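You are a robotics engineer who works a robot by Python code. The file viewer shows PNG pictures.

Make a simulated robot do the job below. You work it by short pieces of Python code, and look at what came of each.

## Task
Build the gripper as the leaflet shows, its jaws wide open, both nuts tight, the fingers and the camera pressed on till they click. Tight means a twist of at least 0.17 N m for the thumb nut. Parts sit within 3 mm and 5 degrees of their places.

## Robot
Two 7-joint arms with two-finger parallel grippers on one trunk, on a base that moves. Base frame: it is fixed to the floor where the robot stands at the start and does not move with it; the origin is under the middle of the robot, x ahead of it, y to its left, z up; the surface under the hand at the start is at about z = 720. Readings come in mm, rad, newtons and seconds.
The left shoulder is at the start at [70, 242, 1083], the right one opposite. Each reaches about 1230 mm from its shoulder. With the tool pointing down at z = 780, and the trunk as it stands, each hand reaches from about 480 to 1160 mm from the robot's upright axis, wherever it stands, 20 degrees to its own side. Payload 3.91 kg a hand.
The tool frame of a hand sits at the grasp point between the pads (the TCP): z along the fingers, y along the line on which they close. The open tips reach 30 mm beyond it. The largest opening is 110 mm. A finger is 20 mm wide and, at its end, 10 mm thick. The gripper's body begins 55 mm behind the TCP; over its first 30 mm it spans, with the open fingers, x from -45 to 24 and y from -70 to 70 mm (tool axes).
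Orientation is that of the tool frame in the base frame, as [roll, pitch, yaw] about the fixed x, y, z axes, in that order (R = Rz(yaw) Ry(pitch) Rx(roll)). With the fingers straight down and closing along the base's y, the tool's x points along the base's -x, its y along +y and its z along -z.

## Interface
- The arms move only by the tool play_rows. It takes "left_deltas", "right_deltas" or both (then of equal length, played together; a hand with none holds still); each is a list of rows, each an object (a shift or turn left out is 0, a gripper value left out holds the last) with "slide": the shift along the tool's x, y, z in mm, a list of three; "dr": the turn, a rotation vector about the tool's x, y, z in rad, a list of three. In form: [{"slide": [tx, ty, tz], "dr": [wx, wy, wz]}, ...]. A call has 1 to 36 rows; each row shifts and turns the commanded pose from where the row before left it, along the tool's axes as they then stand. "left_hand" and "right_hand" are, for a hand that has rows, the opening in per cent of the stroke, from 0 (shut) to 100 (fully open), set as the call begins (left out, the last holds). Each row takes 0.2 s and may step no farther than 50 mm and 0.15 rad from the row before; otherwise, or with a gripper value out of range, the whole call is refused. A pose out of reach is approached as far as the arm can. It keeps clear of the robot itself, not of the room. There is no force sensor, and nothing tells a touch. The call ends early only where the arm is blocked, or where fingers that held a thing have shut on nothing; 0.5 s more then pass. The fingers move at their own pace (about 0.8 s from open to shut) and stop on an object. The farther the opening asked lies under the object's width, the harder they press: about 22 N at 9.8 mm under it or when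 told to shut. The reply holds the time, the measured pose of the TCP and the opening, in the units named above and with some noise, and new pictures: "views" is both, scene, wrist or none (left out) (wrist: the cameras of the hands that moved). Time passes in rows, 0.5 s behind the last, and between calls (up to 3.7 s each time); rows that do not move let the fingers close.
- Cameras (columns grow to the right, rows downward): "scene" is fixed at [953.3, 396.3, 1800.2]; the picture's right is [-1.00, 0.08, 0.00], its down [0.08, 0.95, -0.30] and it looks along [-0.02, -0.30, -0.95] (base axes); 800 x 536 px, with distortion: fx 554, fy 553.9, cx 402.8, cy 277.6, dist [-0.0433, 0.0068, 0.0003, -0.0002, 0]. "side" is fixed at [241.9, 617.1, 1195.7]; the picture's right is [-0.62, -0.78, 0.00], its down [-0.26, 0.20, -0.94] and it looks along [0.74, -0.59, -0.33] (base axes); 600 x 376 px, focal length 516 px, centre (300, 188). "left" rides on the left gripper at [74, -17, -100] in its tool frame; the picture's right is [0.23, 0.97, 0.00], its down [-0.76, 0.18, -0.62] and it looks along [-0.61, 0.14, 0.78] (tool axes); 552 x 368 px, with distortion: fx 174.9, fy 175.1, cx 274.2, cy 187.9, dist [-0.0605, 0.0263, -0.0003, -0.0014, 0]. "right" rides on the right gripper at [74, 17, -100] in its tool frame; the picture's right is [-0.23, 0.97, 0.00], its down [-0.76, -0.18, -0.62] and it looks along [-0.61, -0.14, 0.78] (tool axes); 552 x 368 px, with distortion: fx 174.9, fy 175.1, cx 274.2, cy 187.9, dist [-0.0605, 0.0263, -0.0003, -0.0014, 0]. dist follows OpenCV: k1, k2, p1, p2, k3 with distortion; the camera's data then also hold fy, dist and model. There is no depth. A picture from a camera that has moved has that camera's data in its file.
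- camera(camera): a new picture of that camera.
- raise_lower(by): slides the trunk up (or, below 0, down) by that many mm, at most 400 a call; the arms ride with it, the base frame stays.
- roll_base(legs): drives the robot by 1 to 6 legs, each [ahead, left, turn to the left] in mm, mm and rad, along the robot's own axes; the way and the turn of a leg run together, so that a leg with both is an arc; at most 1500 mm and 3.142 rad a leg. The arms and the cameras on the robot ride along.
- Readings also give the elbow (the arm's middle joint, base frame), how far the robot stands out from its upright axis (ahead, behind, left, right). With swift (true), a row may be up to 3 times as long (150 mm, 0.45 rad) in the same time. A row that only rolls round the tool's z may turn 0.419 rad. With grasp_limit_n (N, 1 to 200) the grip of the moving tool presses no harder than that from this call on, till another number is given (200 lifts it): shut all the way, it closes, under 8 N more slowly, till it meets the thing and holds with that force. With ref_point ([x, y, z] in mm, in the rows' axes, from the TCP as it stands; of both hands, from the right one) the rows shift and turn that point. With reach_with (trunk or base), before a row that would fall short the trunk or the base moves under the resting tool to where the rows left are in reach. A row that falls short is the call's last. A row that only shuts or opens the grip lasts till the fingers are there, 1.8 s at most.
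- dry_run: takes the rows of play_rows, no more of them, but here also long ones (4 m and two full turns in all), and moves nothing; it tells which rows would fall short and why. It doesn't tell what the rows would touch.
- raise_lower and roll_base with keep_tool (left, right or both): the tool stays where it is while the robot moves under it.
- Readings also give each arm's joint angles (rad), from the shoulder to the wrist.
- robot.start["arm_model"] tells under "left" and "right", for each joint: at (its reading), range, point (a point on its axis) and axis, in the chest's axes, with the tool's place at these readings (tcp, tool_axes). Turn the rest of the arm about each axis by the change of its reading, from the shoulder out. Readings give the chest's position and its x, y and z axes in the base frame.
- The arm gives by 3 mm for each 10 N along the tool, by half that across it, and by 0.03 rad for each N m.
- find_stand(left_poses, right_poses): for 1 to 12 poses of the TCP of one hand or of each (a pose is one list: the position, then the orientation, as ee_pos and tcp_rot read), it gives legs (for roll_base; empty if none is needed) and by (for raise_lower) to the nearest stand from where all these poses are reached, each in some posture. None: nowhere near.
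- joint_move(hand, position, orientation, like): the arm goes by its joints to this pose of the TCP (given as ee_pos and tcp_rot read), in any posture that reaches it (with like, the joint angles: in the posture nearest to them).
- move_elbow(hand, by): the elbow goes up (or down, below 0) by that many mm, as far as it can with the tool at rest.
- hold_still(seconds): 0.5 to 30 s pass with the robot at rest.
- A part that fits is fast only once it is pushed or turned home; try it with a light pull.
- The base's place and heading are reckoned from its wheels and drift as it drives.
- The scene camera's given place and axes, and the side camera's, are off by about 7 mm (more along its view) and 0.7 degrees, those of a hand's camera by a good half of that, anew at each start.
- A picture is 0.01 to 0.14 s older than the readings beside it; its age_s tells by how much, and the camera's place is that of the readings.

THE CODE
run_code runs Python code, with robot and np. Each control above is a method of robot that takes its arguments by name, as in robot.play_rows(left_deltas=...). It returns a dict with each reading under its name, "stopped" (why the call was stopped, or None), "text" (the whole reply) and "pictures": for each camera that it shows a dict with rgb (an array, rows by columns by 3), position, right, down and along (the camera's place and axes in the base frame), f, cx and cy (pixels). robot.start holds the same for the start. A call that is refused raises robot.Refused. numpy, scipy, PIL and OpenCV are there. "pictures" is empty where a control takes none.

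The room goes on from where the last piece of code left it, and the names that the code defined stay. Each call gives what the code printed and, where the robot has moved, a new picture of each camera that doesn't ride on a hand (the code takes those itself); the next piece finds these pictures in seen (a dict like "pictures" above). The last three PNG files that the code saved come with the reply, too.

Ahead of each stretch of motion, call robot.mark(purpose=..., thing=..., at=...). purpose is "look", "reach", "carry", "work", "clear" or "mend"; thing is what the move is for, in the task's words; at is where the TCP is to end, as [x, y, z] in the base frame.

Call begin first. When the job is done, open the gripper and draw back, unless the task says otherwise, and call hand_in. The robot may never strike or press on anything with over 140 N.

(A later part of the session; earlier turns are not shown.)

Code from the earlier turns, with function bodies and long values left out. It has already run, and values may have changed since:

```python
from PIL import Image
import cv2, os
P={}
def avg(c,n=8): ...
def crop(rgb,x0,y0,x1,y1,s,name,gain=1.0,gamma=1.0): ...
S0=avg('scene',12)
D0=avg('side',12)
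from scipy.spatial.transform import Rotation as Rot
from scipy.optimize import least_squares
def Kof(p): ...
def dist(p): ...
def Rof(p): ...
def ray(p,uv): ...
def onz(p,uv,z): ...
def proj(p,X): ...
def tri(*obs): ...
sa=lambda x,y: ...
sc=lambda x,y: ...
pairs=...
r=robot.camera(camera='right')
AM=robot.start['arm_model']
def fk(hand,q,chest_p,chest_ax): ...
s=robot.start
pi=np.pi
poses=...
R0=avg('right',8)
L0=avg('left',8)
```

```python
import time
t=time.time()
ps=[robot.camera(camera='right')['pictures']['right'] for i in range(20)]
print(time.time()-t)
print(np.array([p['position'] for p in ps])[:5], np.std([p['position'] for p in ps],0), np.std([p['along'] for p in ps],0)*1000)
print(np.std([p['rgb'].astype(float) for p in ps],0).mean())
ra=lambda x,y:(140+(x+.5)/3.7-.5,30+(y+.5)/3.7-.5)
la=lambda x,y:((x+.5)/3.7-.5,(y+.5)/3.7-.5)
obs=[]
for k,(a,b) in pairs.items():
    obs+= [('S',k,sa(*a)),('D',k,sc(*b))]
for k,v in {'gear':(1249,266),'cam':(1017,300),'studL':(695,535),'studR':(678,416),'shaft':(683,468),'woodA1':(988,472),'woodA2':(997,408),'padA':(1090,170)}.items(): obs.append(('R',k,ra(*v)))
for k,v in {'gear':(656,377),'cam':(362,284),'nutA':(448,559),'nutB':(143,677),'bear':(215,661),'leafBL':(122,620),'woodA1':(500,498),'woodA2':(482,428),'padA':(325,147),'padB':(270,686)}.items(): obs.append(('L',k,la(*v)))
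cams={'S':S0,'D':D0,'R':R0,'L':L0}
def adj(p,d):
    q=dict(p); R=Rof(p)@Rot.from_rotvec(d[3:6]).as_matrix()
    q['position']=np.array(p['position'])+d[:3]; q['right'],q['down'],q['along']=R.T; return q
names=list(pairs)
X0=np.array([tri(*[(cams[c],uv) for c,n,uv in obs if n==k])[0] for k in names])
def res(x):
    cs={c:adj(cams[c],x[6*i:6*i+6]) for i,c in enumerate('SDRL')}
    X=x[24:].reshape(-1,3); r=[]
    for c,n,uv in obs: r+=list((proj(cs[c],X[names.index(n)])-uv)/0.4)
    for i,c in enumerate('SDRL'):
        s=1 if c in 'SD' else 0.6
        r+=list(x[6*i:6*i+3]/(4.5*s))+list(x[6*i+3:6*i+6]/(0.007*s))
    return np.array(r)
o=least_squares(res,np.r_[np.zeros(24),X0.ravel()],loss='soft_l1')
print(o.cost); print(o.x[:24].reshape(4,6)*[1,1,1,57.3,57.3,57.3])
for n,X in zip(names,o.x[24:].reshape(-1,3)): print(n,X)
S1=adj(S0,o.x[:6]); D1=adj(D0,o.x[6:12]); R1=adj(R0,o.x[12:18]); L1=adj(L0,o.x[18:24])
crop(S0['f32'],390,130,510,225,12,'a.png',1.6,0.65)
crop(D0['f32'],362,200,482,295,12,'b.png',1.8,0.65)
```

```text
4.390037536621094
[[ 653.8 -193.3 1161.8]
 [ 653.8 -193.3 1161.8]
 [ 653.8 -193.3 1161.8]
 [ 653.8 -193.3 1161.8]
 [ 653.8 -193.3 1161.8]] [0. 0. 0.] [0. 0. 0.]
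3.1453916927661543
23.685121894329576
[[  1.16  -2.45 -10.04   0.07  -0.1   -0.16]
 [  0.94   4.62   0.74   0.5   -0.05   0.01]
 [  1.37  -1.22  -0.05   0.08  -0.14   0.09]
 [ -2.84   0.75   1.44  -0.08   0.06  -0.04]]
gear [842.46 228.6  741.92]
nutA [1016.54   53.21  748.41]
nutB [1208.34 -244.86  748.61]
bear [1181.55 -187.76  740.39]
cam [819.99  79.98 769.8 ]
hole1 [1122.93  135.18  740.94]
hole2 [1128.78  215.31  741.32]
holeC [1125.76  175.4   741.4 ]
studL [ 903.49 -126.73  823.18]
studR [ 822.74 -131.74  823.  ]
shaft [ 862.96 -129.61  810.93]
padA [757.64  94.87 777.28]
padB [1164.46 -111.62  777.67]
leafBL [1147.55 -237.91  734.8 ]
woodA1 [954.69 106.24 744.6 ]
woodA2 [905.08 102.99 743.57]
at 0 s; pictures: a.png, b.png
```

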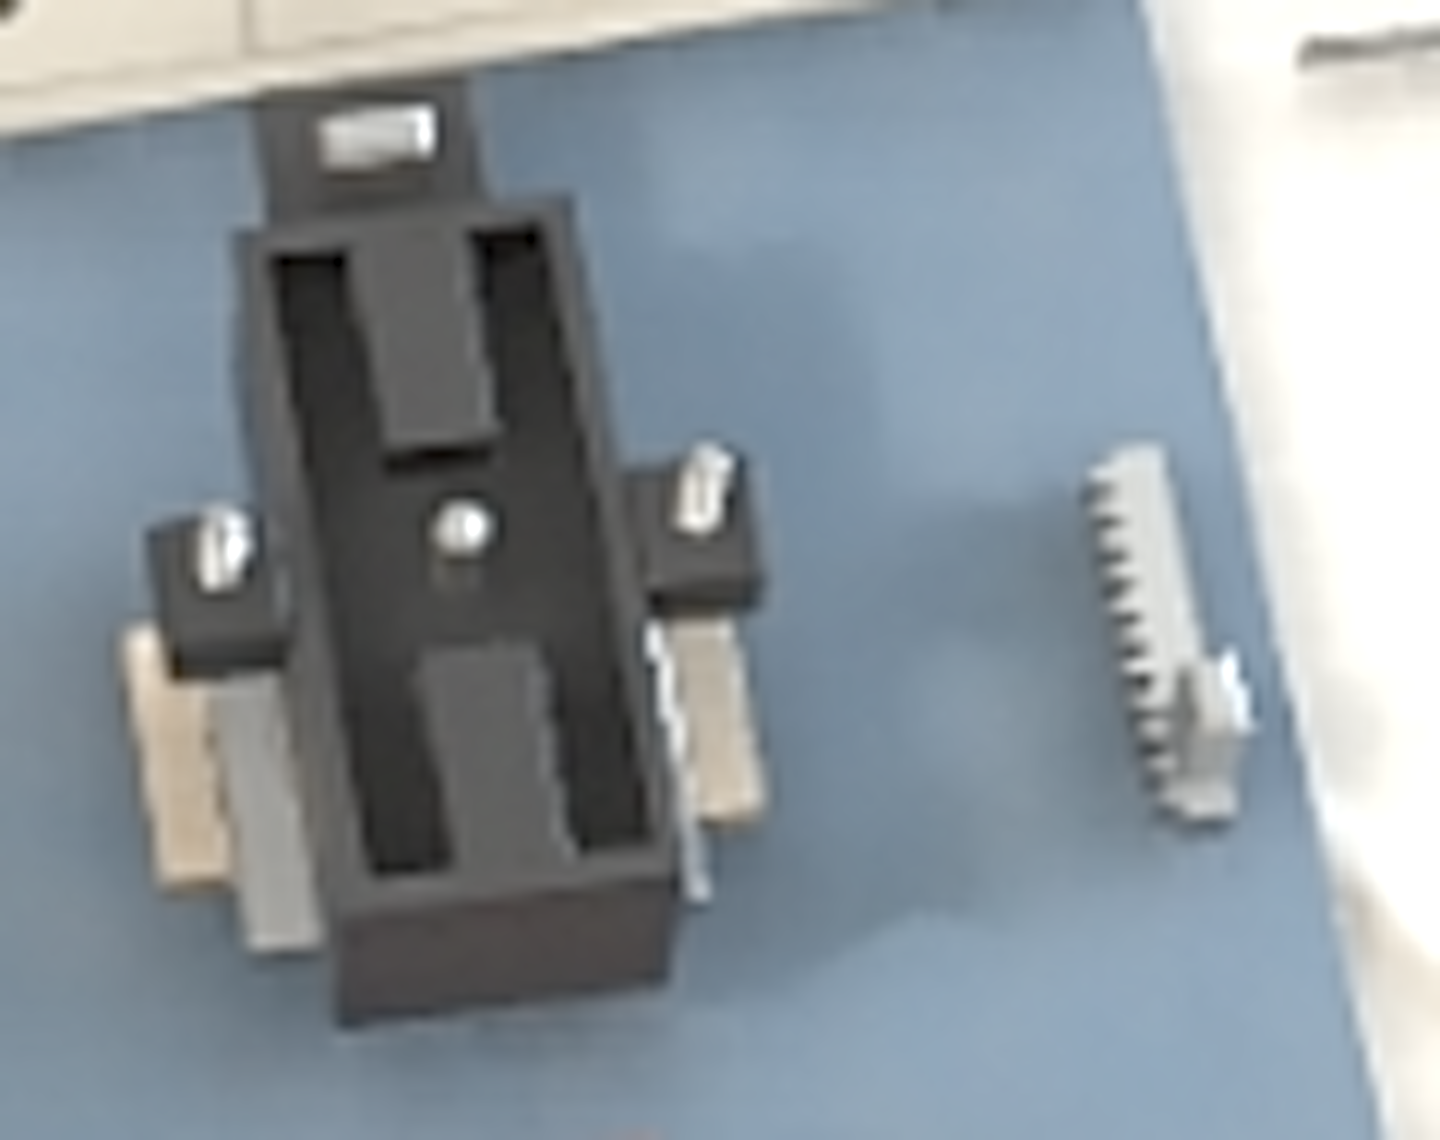

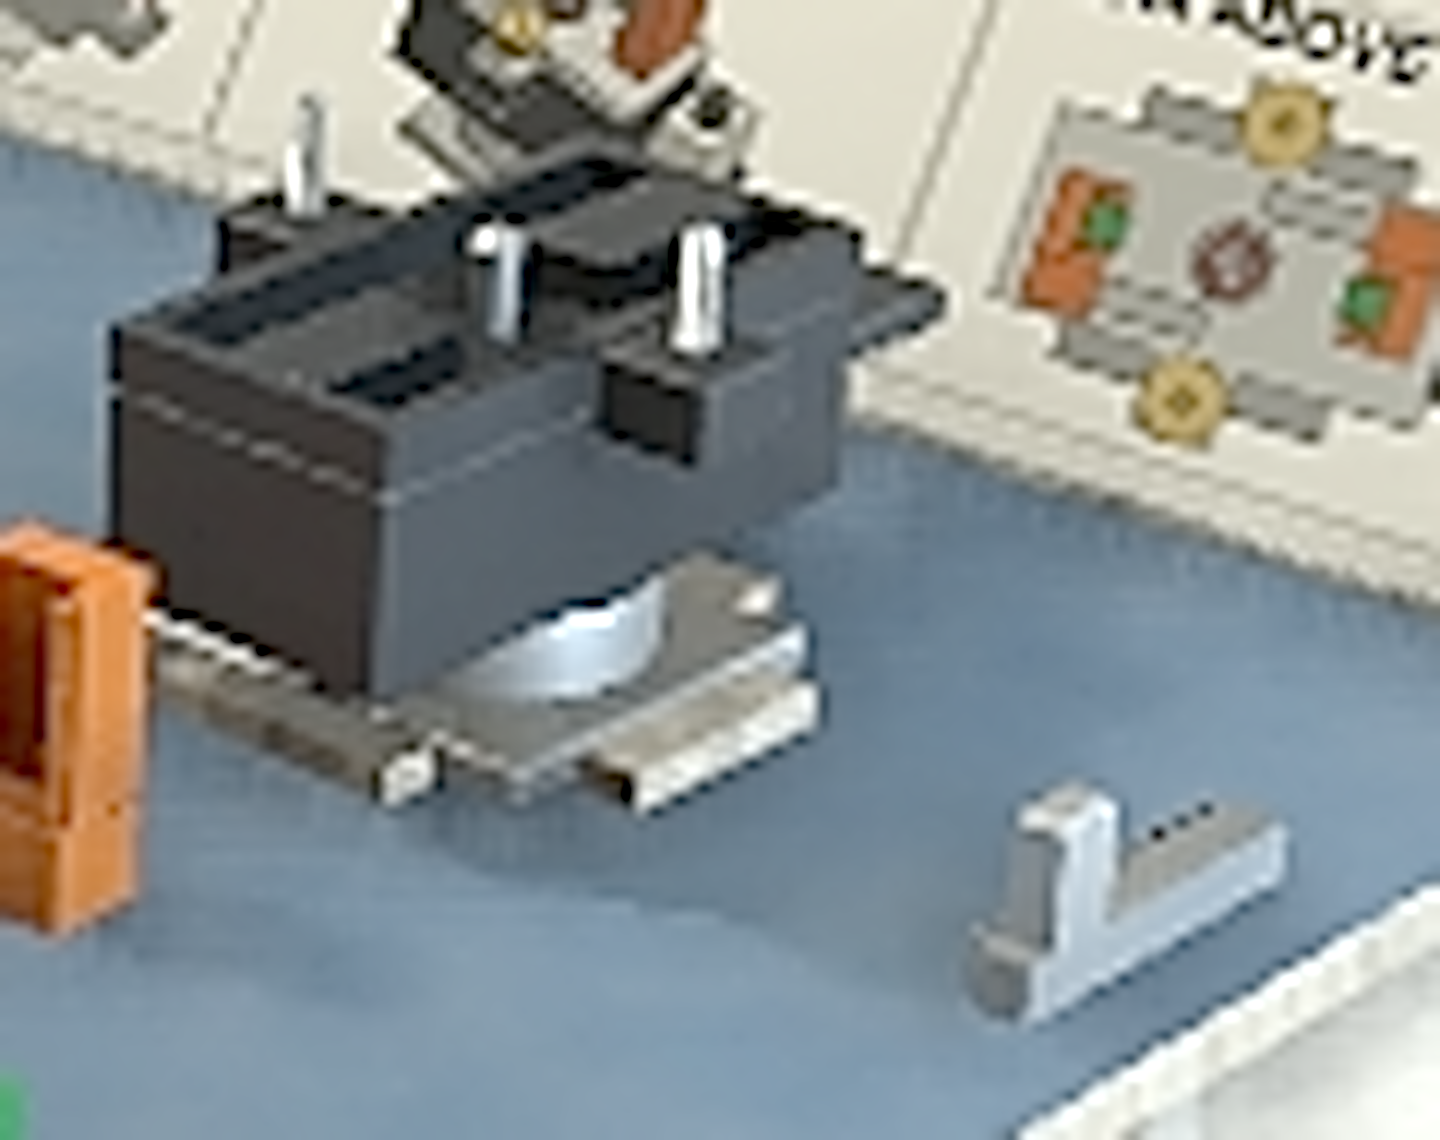

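```python
robot.mark(purpose="reach",thing="first rack (take a stand that reaches all parts)",at=[727,-209,1062])
r=robot.raise_lower(by=200,keep_tool='both'); print(r['text'])
if not r['stopped']:
    r=robot.roll_base(legs=[[220,100,0]],keep_tool='both'); print(r['text'])
last=r
```

```text
time_s: 3.5
left_ee_pos: [770.5, 457.4, 1103.9]
left_tcp_rot: [-3.14, -0.005, -3.142]
left_gripper_width: 109.9
left_joint angles: [1.278, 1.105, -1.15, 1.759, 1.466, -1.744, 0.616]
left_elbow: [335.6, 709.5, 1217.5]
right_ee_pos: [727.6, -208.5, 1061.8]
right_tcp_rot: [-3.139, -0.001, 3.142]
right_gripper_width: 110.0
right_joint angles: [1.199, 0.822, -1.145, 1.948, -1.761, 1.794, -2.093]
right_elbow: [443.5, -616.2, 1152.0]
trunk travel left (down, up): [-728.0, 212.0]
robot x, y, heading: [-0.2, -1.9, 0.005]
stands out: [830.0, 270.0, 804.0, 707.0]
chest position: [12.1, 1.5, 1280.5]
chest axes: [[1.0, 0.0, -0.0094], [0.0, 1.0, -0.0014], [0.0094, 0.0014, 1.0]]
time_s: 9.0
left_ee_pos: [771.0, 457.7, 1103.9]
left_tcp_rot: [-3.141, -0.003, -3.14]
left_gripper_width: 109.9
left_joint angles: [1.216, 1.295, -1.141, 2.32, 1.557, -1.696, 1.004]
left_elbow: [464.9, 855.5, 1234.5]
right_ee_pos: [728.8, -208.6, 1061.2]
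right_tcp_rot: [-3.141, -0.001, -3.14]
right_gripper_width: 110.0
right_joint angles: [1.054, 1.246, -1.073, 2.428, -1.677, 1.691, -2.007]
right_elbow: [479.3, -645.4, 1196.2]
trunk travel left (down, up): [-728.0, 212.0]
robot x, y, heading: [222.4, 100.2, 0.003]
stands out: [608.0, 270.0, 841.0, 831.0]
chest position: [229.6, 101.4, 1281.9]
chest axes: [[1.0, 0.0021, -0.0062], [-0.0021, 1.0, -0.0001], [0.0062, 0.0001, 1.0]]
at 9 s; pictures: scene, side
```

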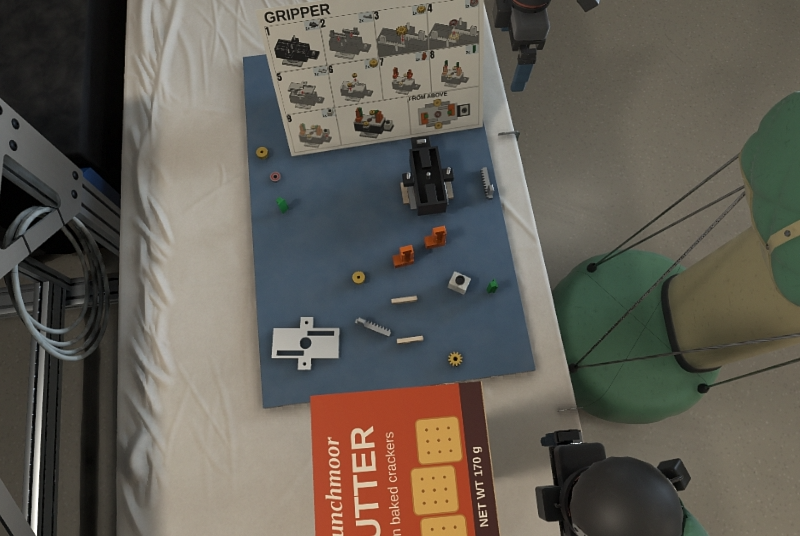

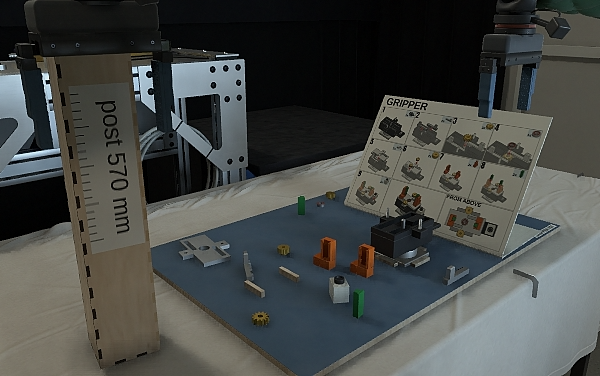

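```python
import pickle
pC=np.array([74,17.3,-100.])
al=np.array([-0.6065,-0.1420,0.7823]); al/=np.linalg.norm(al)
rt=np.array([al[1],-al[0],0]); rt/=np.linalg.norm(rt); dn=np.cross(al,rt)
RC=np.array([rt,dn,al]).T; print(RC.T)
def tool_from(p):
    R=Rof(p)@RC.T; return np.array(p['position'])-R@pC, R
def Rpsi(deg): return Rot.from_euler('xyz',[pi,0,np.radians(deg)]).as_matrix()
def psi_of(R,near=0):
    a=np.degrees(np.arctan2(R[1,0],R[0,0])); return a+360*np.round((near-a)/360)
V={}; LOG=[]
def shot(name,n=6,c='right'):
    q=avg(c,n); q['tool']=tool_from(q) if c=='right' else None; q['w']=last['right_gripper_width']; V[name]=q
    return q
def meas():
    return tool_from(robot.camera(camera='right')['pictures']['right'])
st={'p':None,'R':None,'psi':180.}
def sync():
    st['p'],st['R']=meas(); st['psi']=psi_of(st['R'],st['psi'])
def plan(wps,v=42.,w=0.145,rad=25.,ramp=2):
    # wps: list of (xyz,psi); smooth path with rounded corners; returns list of (p,psi)
    Q=[np.r_[st['p'],st['psi']]]+[np.r_[np.array(p,float),a] for p,a in wps]
    pts=[Q[0]]
    for i in range(1,len(Q)-1):
        a,b,c=Q[i-1],Q[i],Q[i+1]
        l1=np.linalg.norm((b-a)[:3])+1e-9; l2=np.linalg.norm((c-b)[:3])+1e-9
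        s0=b+(a-b)*min(rad/l1,0.5); s1=b+(c-b)*min(rad/l2,0.5)
        for t in np.linspace(0,1,12): pts.append((1-t)**2*s0+2*t*(1-t)*b+t*t*s1)
    pts.append(Q[-1]); pts=np.array(pts); d=np.diff(pts,axis=0)
    c=np.r_[0,np.cumsum(np.maximum(np.linalg.norm(d[:,:3],axis=1)/v,np.abs(np.radians(d[:,3]))/w)+1e-9)]
    T=c[-1]; n=1
    while True:
        sp=np.array([min(1,(i+1)/(ramp+1),(n-i)/(ramp+1)) for i in range(n)])
        if sp.sum()>=T: break
        n+=1
    s=np.cumsum(sp)/sp.sum()*T
    return [np.array([np.interp(x,c,pts[:,k]) for k in range(4)]) for x in s]
def rows_of(path,tilt=None):
    p,R=st['p'].copy(),st['R'].copy(); rows=[]
    E0=Rot.from_matrix(Rpsi(st['psi']).T@R).as_rotvec(); E1=np.zeros(3) if tilt is None else np.array(tilt,float)
    for i,q in enumerate(path):
        f=(i+1)/len(path)
        R2=Rpsi(q[3])@Rot.from_rotvec(E0*(1-f)+E1*f).as_matrix()
        rows.append({'slide':[float(x) for x in R.T@(q[:3]-p)],'dr':[float(x) for x in Rot.from_matrix(R.T@R2).as_rotvec()]})
        p,R=q[:3].copy(),R2
    return rows,p,R,path[-1][3]
def report(r,tag=''):
    global last
    last=r; p,R=meas()
    e=Rot.from_matrix(st['R'].T@R).as_rotvec()
    LOG.append((tag,st['p'].copy(),st['R'].copy(),p,R,{k:v for k,v in r.items() if k not in('pictures','text')}))
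    print(f"{tag} t={r['time_s']} stop={r['stopped']} p={p} psi={psi_of(R,st['psi']):.2f} err={p-st['p']} erot(mrad)={e*1000} ee-p={np.array(r['right_ee_pos'])-p} w={r['right_gripper_width']} j7={r['right_joint angles'][6]} elbow={r['right_elbow']}")
    return p,R
def play(rows,hand=None,lim=None,tag='',**kw):
    for i in range(0,len(rows),36):
        a=dict(right_deltas=rows[i:i+36],**kw)
        if hand is not None and i==0: a['right_hand']=float(np.clip(hand/110*100,0,100))
        if lim is not None and i==0: a['grasp_limit_n']=lim
        r=robot.play_rows(**a)
        if r['stopped']: print(r['text']); break
    return r
def go(wps,hand=None,lim=None,free=True,tag='',tilt=None,pre=0,**kw):
    path=plan(wps,**kw); rows,p,R,a=rows_of(path,tilt)
    r=play([{}]*pre+rows,hand,lim)
    st['p'],st['R'],st['psi']=p,R,a
    out=report(r,tag+f'[{len(rows)}]')
    if r['stopped']: sync(); raise RuntimeError('stopped')
    if free: sync()
    return out
def dry(wps,**kw):
    rows,_,_,_=rows_of(plan(wps,**kw)); print(len(rows),robot.dry_run(right_deltas=rows[:36])['text'])
def grip(w,lim=None,tag='grip'):
    r=play([{}],w,lim); return report(r,tag)
sync(); print(st, tool_from(R0))
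shot('v0',8)
s12=lambda x,y:(390+(x+.5)/12-.5,130+(y+.5)/12-.5)
d12=lambda x,y:(362+(x+.5)/12-.5,200+(y+.5)/12-.5)
for k,a,b in [('lugtop',(1222,690),(1070,800)),('rackend',(1160,445),(1285,825)),('racknear',(1235,815),(1030,965)),('h1',(335,915),(112,330)),('h2',(678,872),(390,428)),('h3',(570,197),(860,235)),('h4',(235,232),(590,140))]:
    print(k,*tri((S1,s12(*a)),(D1,d12(*b))))
```

```text
[[-0.23  0.97  0.  ]
 [-0.76 -0.18 -0.62]
 [-0.61 -0.14  0.78]]
{'p': array([ 729.36, -208.61, 1060.82]), 'R': array([[-1., -0.,  0.],
       [-0.,  1., -0.],
       [-0., -0., -1.]]), 'psi': np.float64(180.15217715073751)} (array([ 727.75, -210.71, 1061.78]), array([[-1., -0., -0.],
       [-0.,  1., -0.],
       [ 0., -0., -1.]]))
lugtop [ 732.47 -113.24  764.6 ] [array([-0.  ,  0.01]), array([ 0.01, -0.  ])]
rackend [ 732.55 -173.05  741.34] [array([-0.16,  0.23]), array([ 0.29, -0.12])]
racknear [ 728.28 -100.34  742.69] [array([ 0.12, -0.18]), array([-0.23,  0.09])]
h1 [889.69 -66.48 801.25] [array([ 0.15, -0.27]), array([-0.29,  0.11])]
h2 [833.   -69.55 802.43] [array([ 0.26, -0.44]), array([-0.5,  0.2])]
h3 [ 838.86 -195.3   801.97] [array([-0.05,  0.07]), array([ 0.08, -0.03])]
h4 [ 895.85 -193.    802.36] [array([ 0.02, -0.03]), array([-0.03,  0.01])]
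at 9 s; pictures: none, as the robot has not moved
```

```python
dry([((732,-113,960),137),((732.5,-113,880),93.4),((732.5,-113,778),93.4)])
robot.mark(purpose="reach",thing="first rack",at=[732.5,-113,778])
go([((732,-145,950),137)],hand=70,tag='v1'); shot('v1',8); shot('s1',6,'scene'); shot('d1',6,'side')
go([((732.5,-113,875),93.4)],hand=40,tag='v2'); shot('v2',8); shot('s2',6,'scene'); shot('d2',6,'side')
crop(V['v1']['f32'],0,0,552,300,2.8,'a.png',1.6,0.75)
crop(V['v2']['f32'],0,0,552,300,2.8,'b.png',1.6,0.75)
```

```text
15 every row is in reach
v1[8] t=11.6 stop=None p=[ 731.81 -145.54  951.68] psi=137.17 err=[-0.19 -0.54  1.68] erot(mrad)=[ 4.46  2.66 -2.97] ee-p=[0.29 0.04 0.02] w=70.0 j7=-1.169 elbow=[523.9, -605.2, 1117.3]
v2[8] t=13.7 stop=None p=[ 732.4  -113.91  875.65] psi=93.44 err=[-0.1  -0.91  0.65] erot(mrad)=[-2.17 -1.23 -0.72] ee-p=[ 0.6   1.21 -0.35] w=39.9 j7=-0.396 elbow=[527.1, -573.4, 1057.4]
at 14 s; pictures: scene, side, a.png, b.png
```

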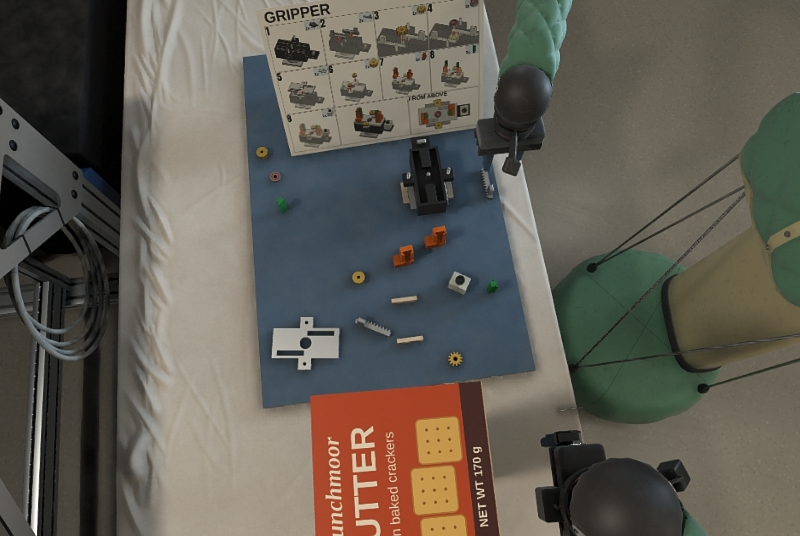

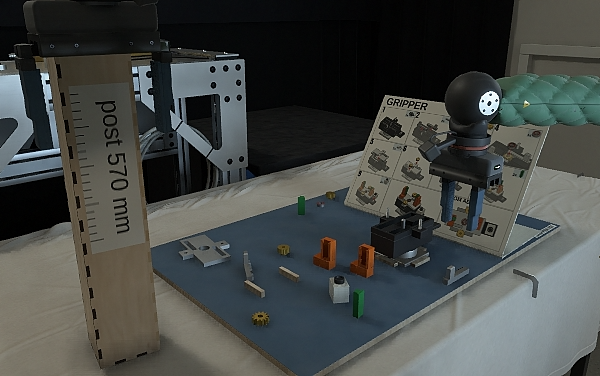

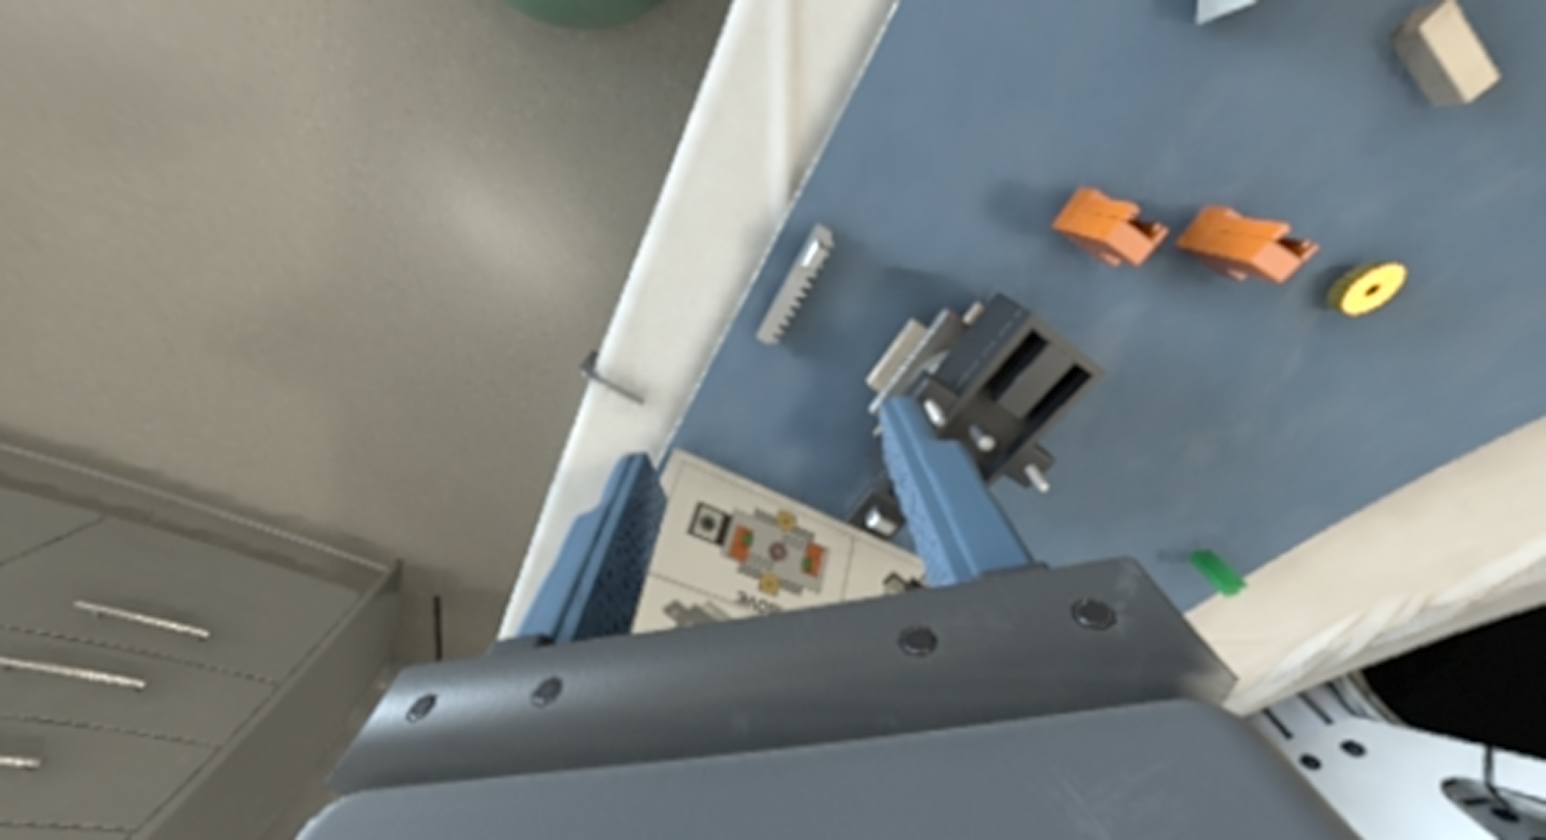

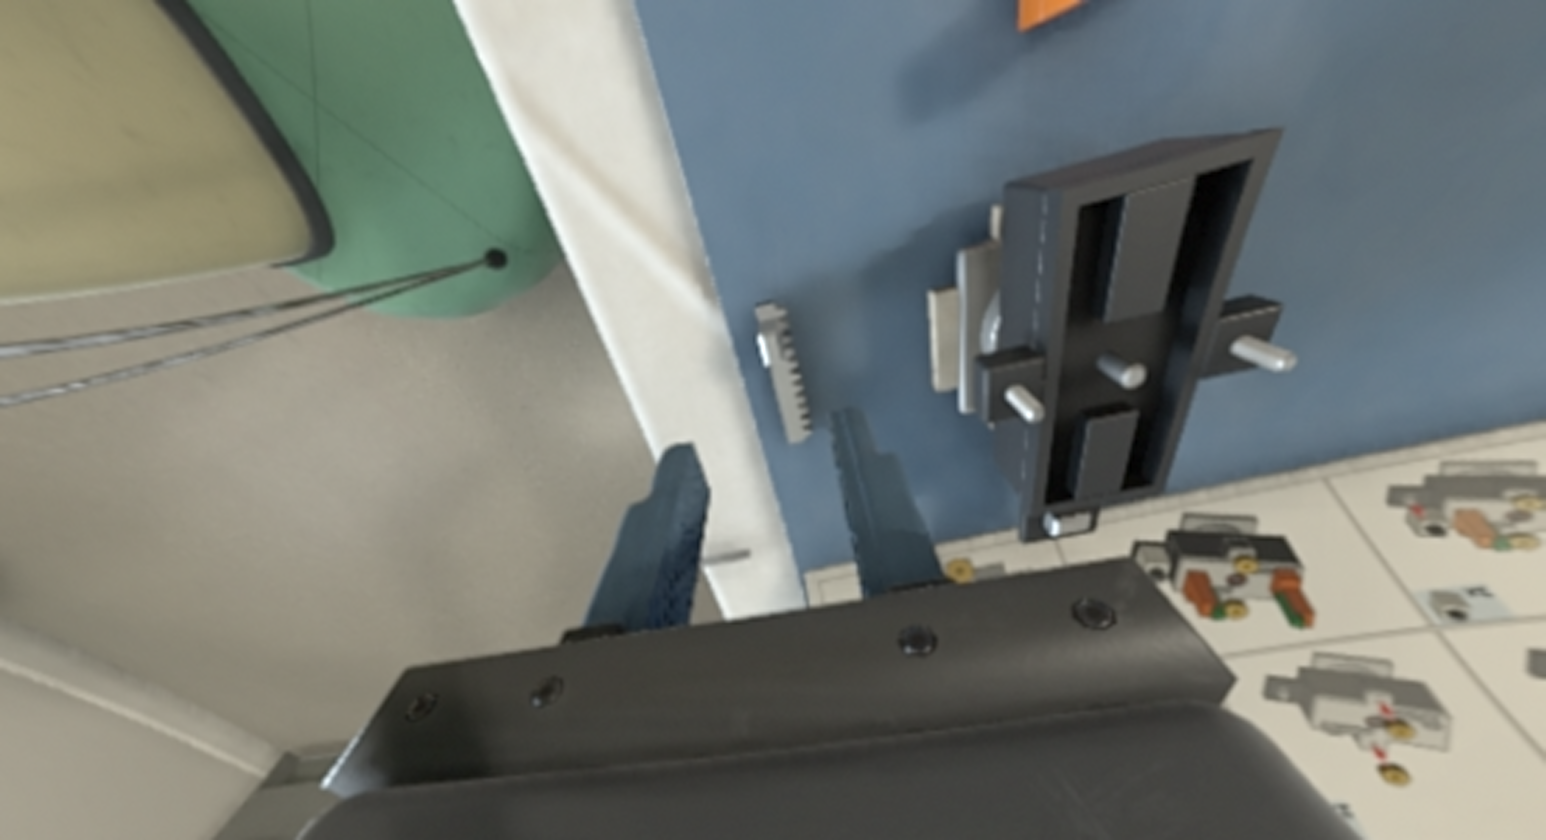

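```python
r=robot.move_elbow(hand='right',by=220); print(r['text']); report(r,'elbow'); sync(); shot('v2b',8)
go([((732.5,-113,812),93.4)],hand=30,tag='v3'); shot('v3',10); shot('s3',6,'scene'); shot('d3',6,'side')
crop(V['v3']['f32'],200,80,340,220,9,'a.png',1.6,0.75)
crop(V['v2']['f32'],320,35,480,205,8,'b.png',1.8,0.7)
crop(V['v3']['f32'],200,0,552,300,4,'c.png',1.6,0.75)
```

```text
time_s: 16.4
left_ee_pos: [771.0, 457.8, 1103.0]
left_tcp_rot: [-3.14, -0.003, -3.14]
left_gripper_width: 109.9
left_joint angles: [1.218, 1.295, -1.14, 2.321, 1.559, -1.698, 1.004]
left_elbow: [463.1, 854.2, 1237.2]
right_ee_pos: [733.0, -112.5, 875.0]
right_tcp_rot: [3.139, 0.0, 1.627]
right_gripper_width: 39.9
right_joint angles: [1.573, 0.958, -2.098, 2.327, -1.96, 1.194, -0.183]
right_elbow: [629.9, -566.6, 1263.4]
trunk travel left (down, up): [-728.0, 212.0]
robot x, y, heading: [222.3, 100.2, 0.003]
stands out: [609.0, 270.0, 843.0, 756.0]
chest position: [231.2, 102.8, 1281.5]
chest axes: [[1.0, 0.0019, -0.0074], [-0.0019, 1.0, -0.0014], [0.0074, 0.0014, 1.0]]
elbow t=16.4 stop=None p=[ 732.37 -113.81  875.21] psi=93.48 err=[-0.02  0.11 -0.44] erot(mrad)=[-0.22 -0.86 -0.66] ee-p=[ 0.63  1.31 -0.21] w=39.9 j7=-0.183 elbow=[629.9, -566.6, 1263.4]
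v3[4] t=17.5 stop=None p=[ 732.42 -111.87  811.14] psi=93.41 err=[-0.08  1.13 -0.86] erot(mrad)=[-0.82 -0.77 -0.22] ee-p=[0.98 0.47 0.26] w=29.8 j7=-0.161 elbow=[644.7, -552.5, 1231.9]
at 18 s; pictures: scene, side, a.png, b.png, c.png
```

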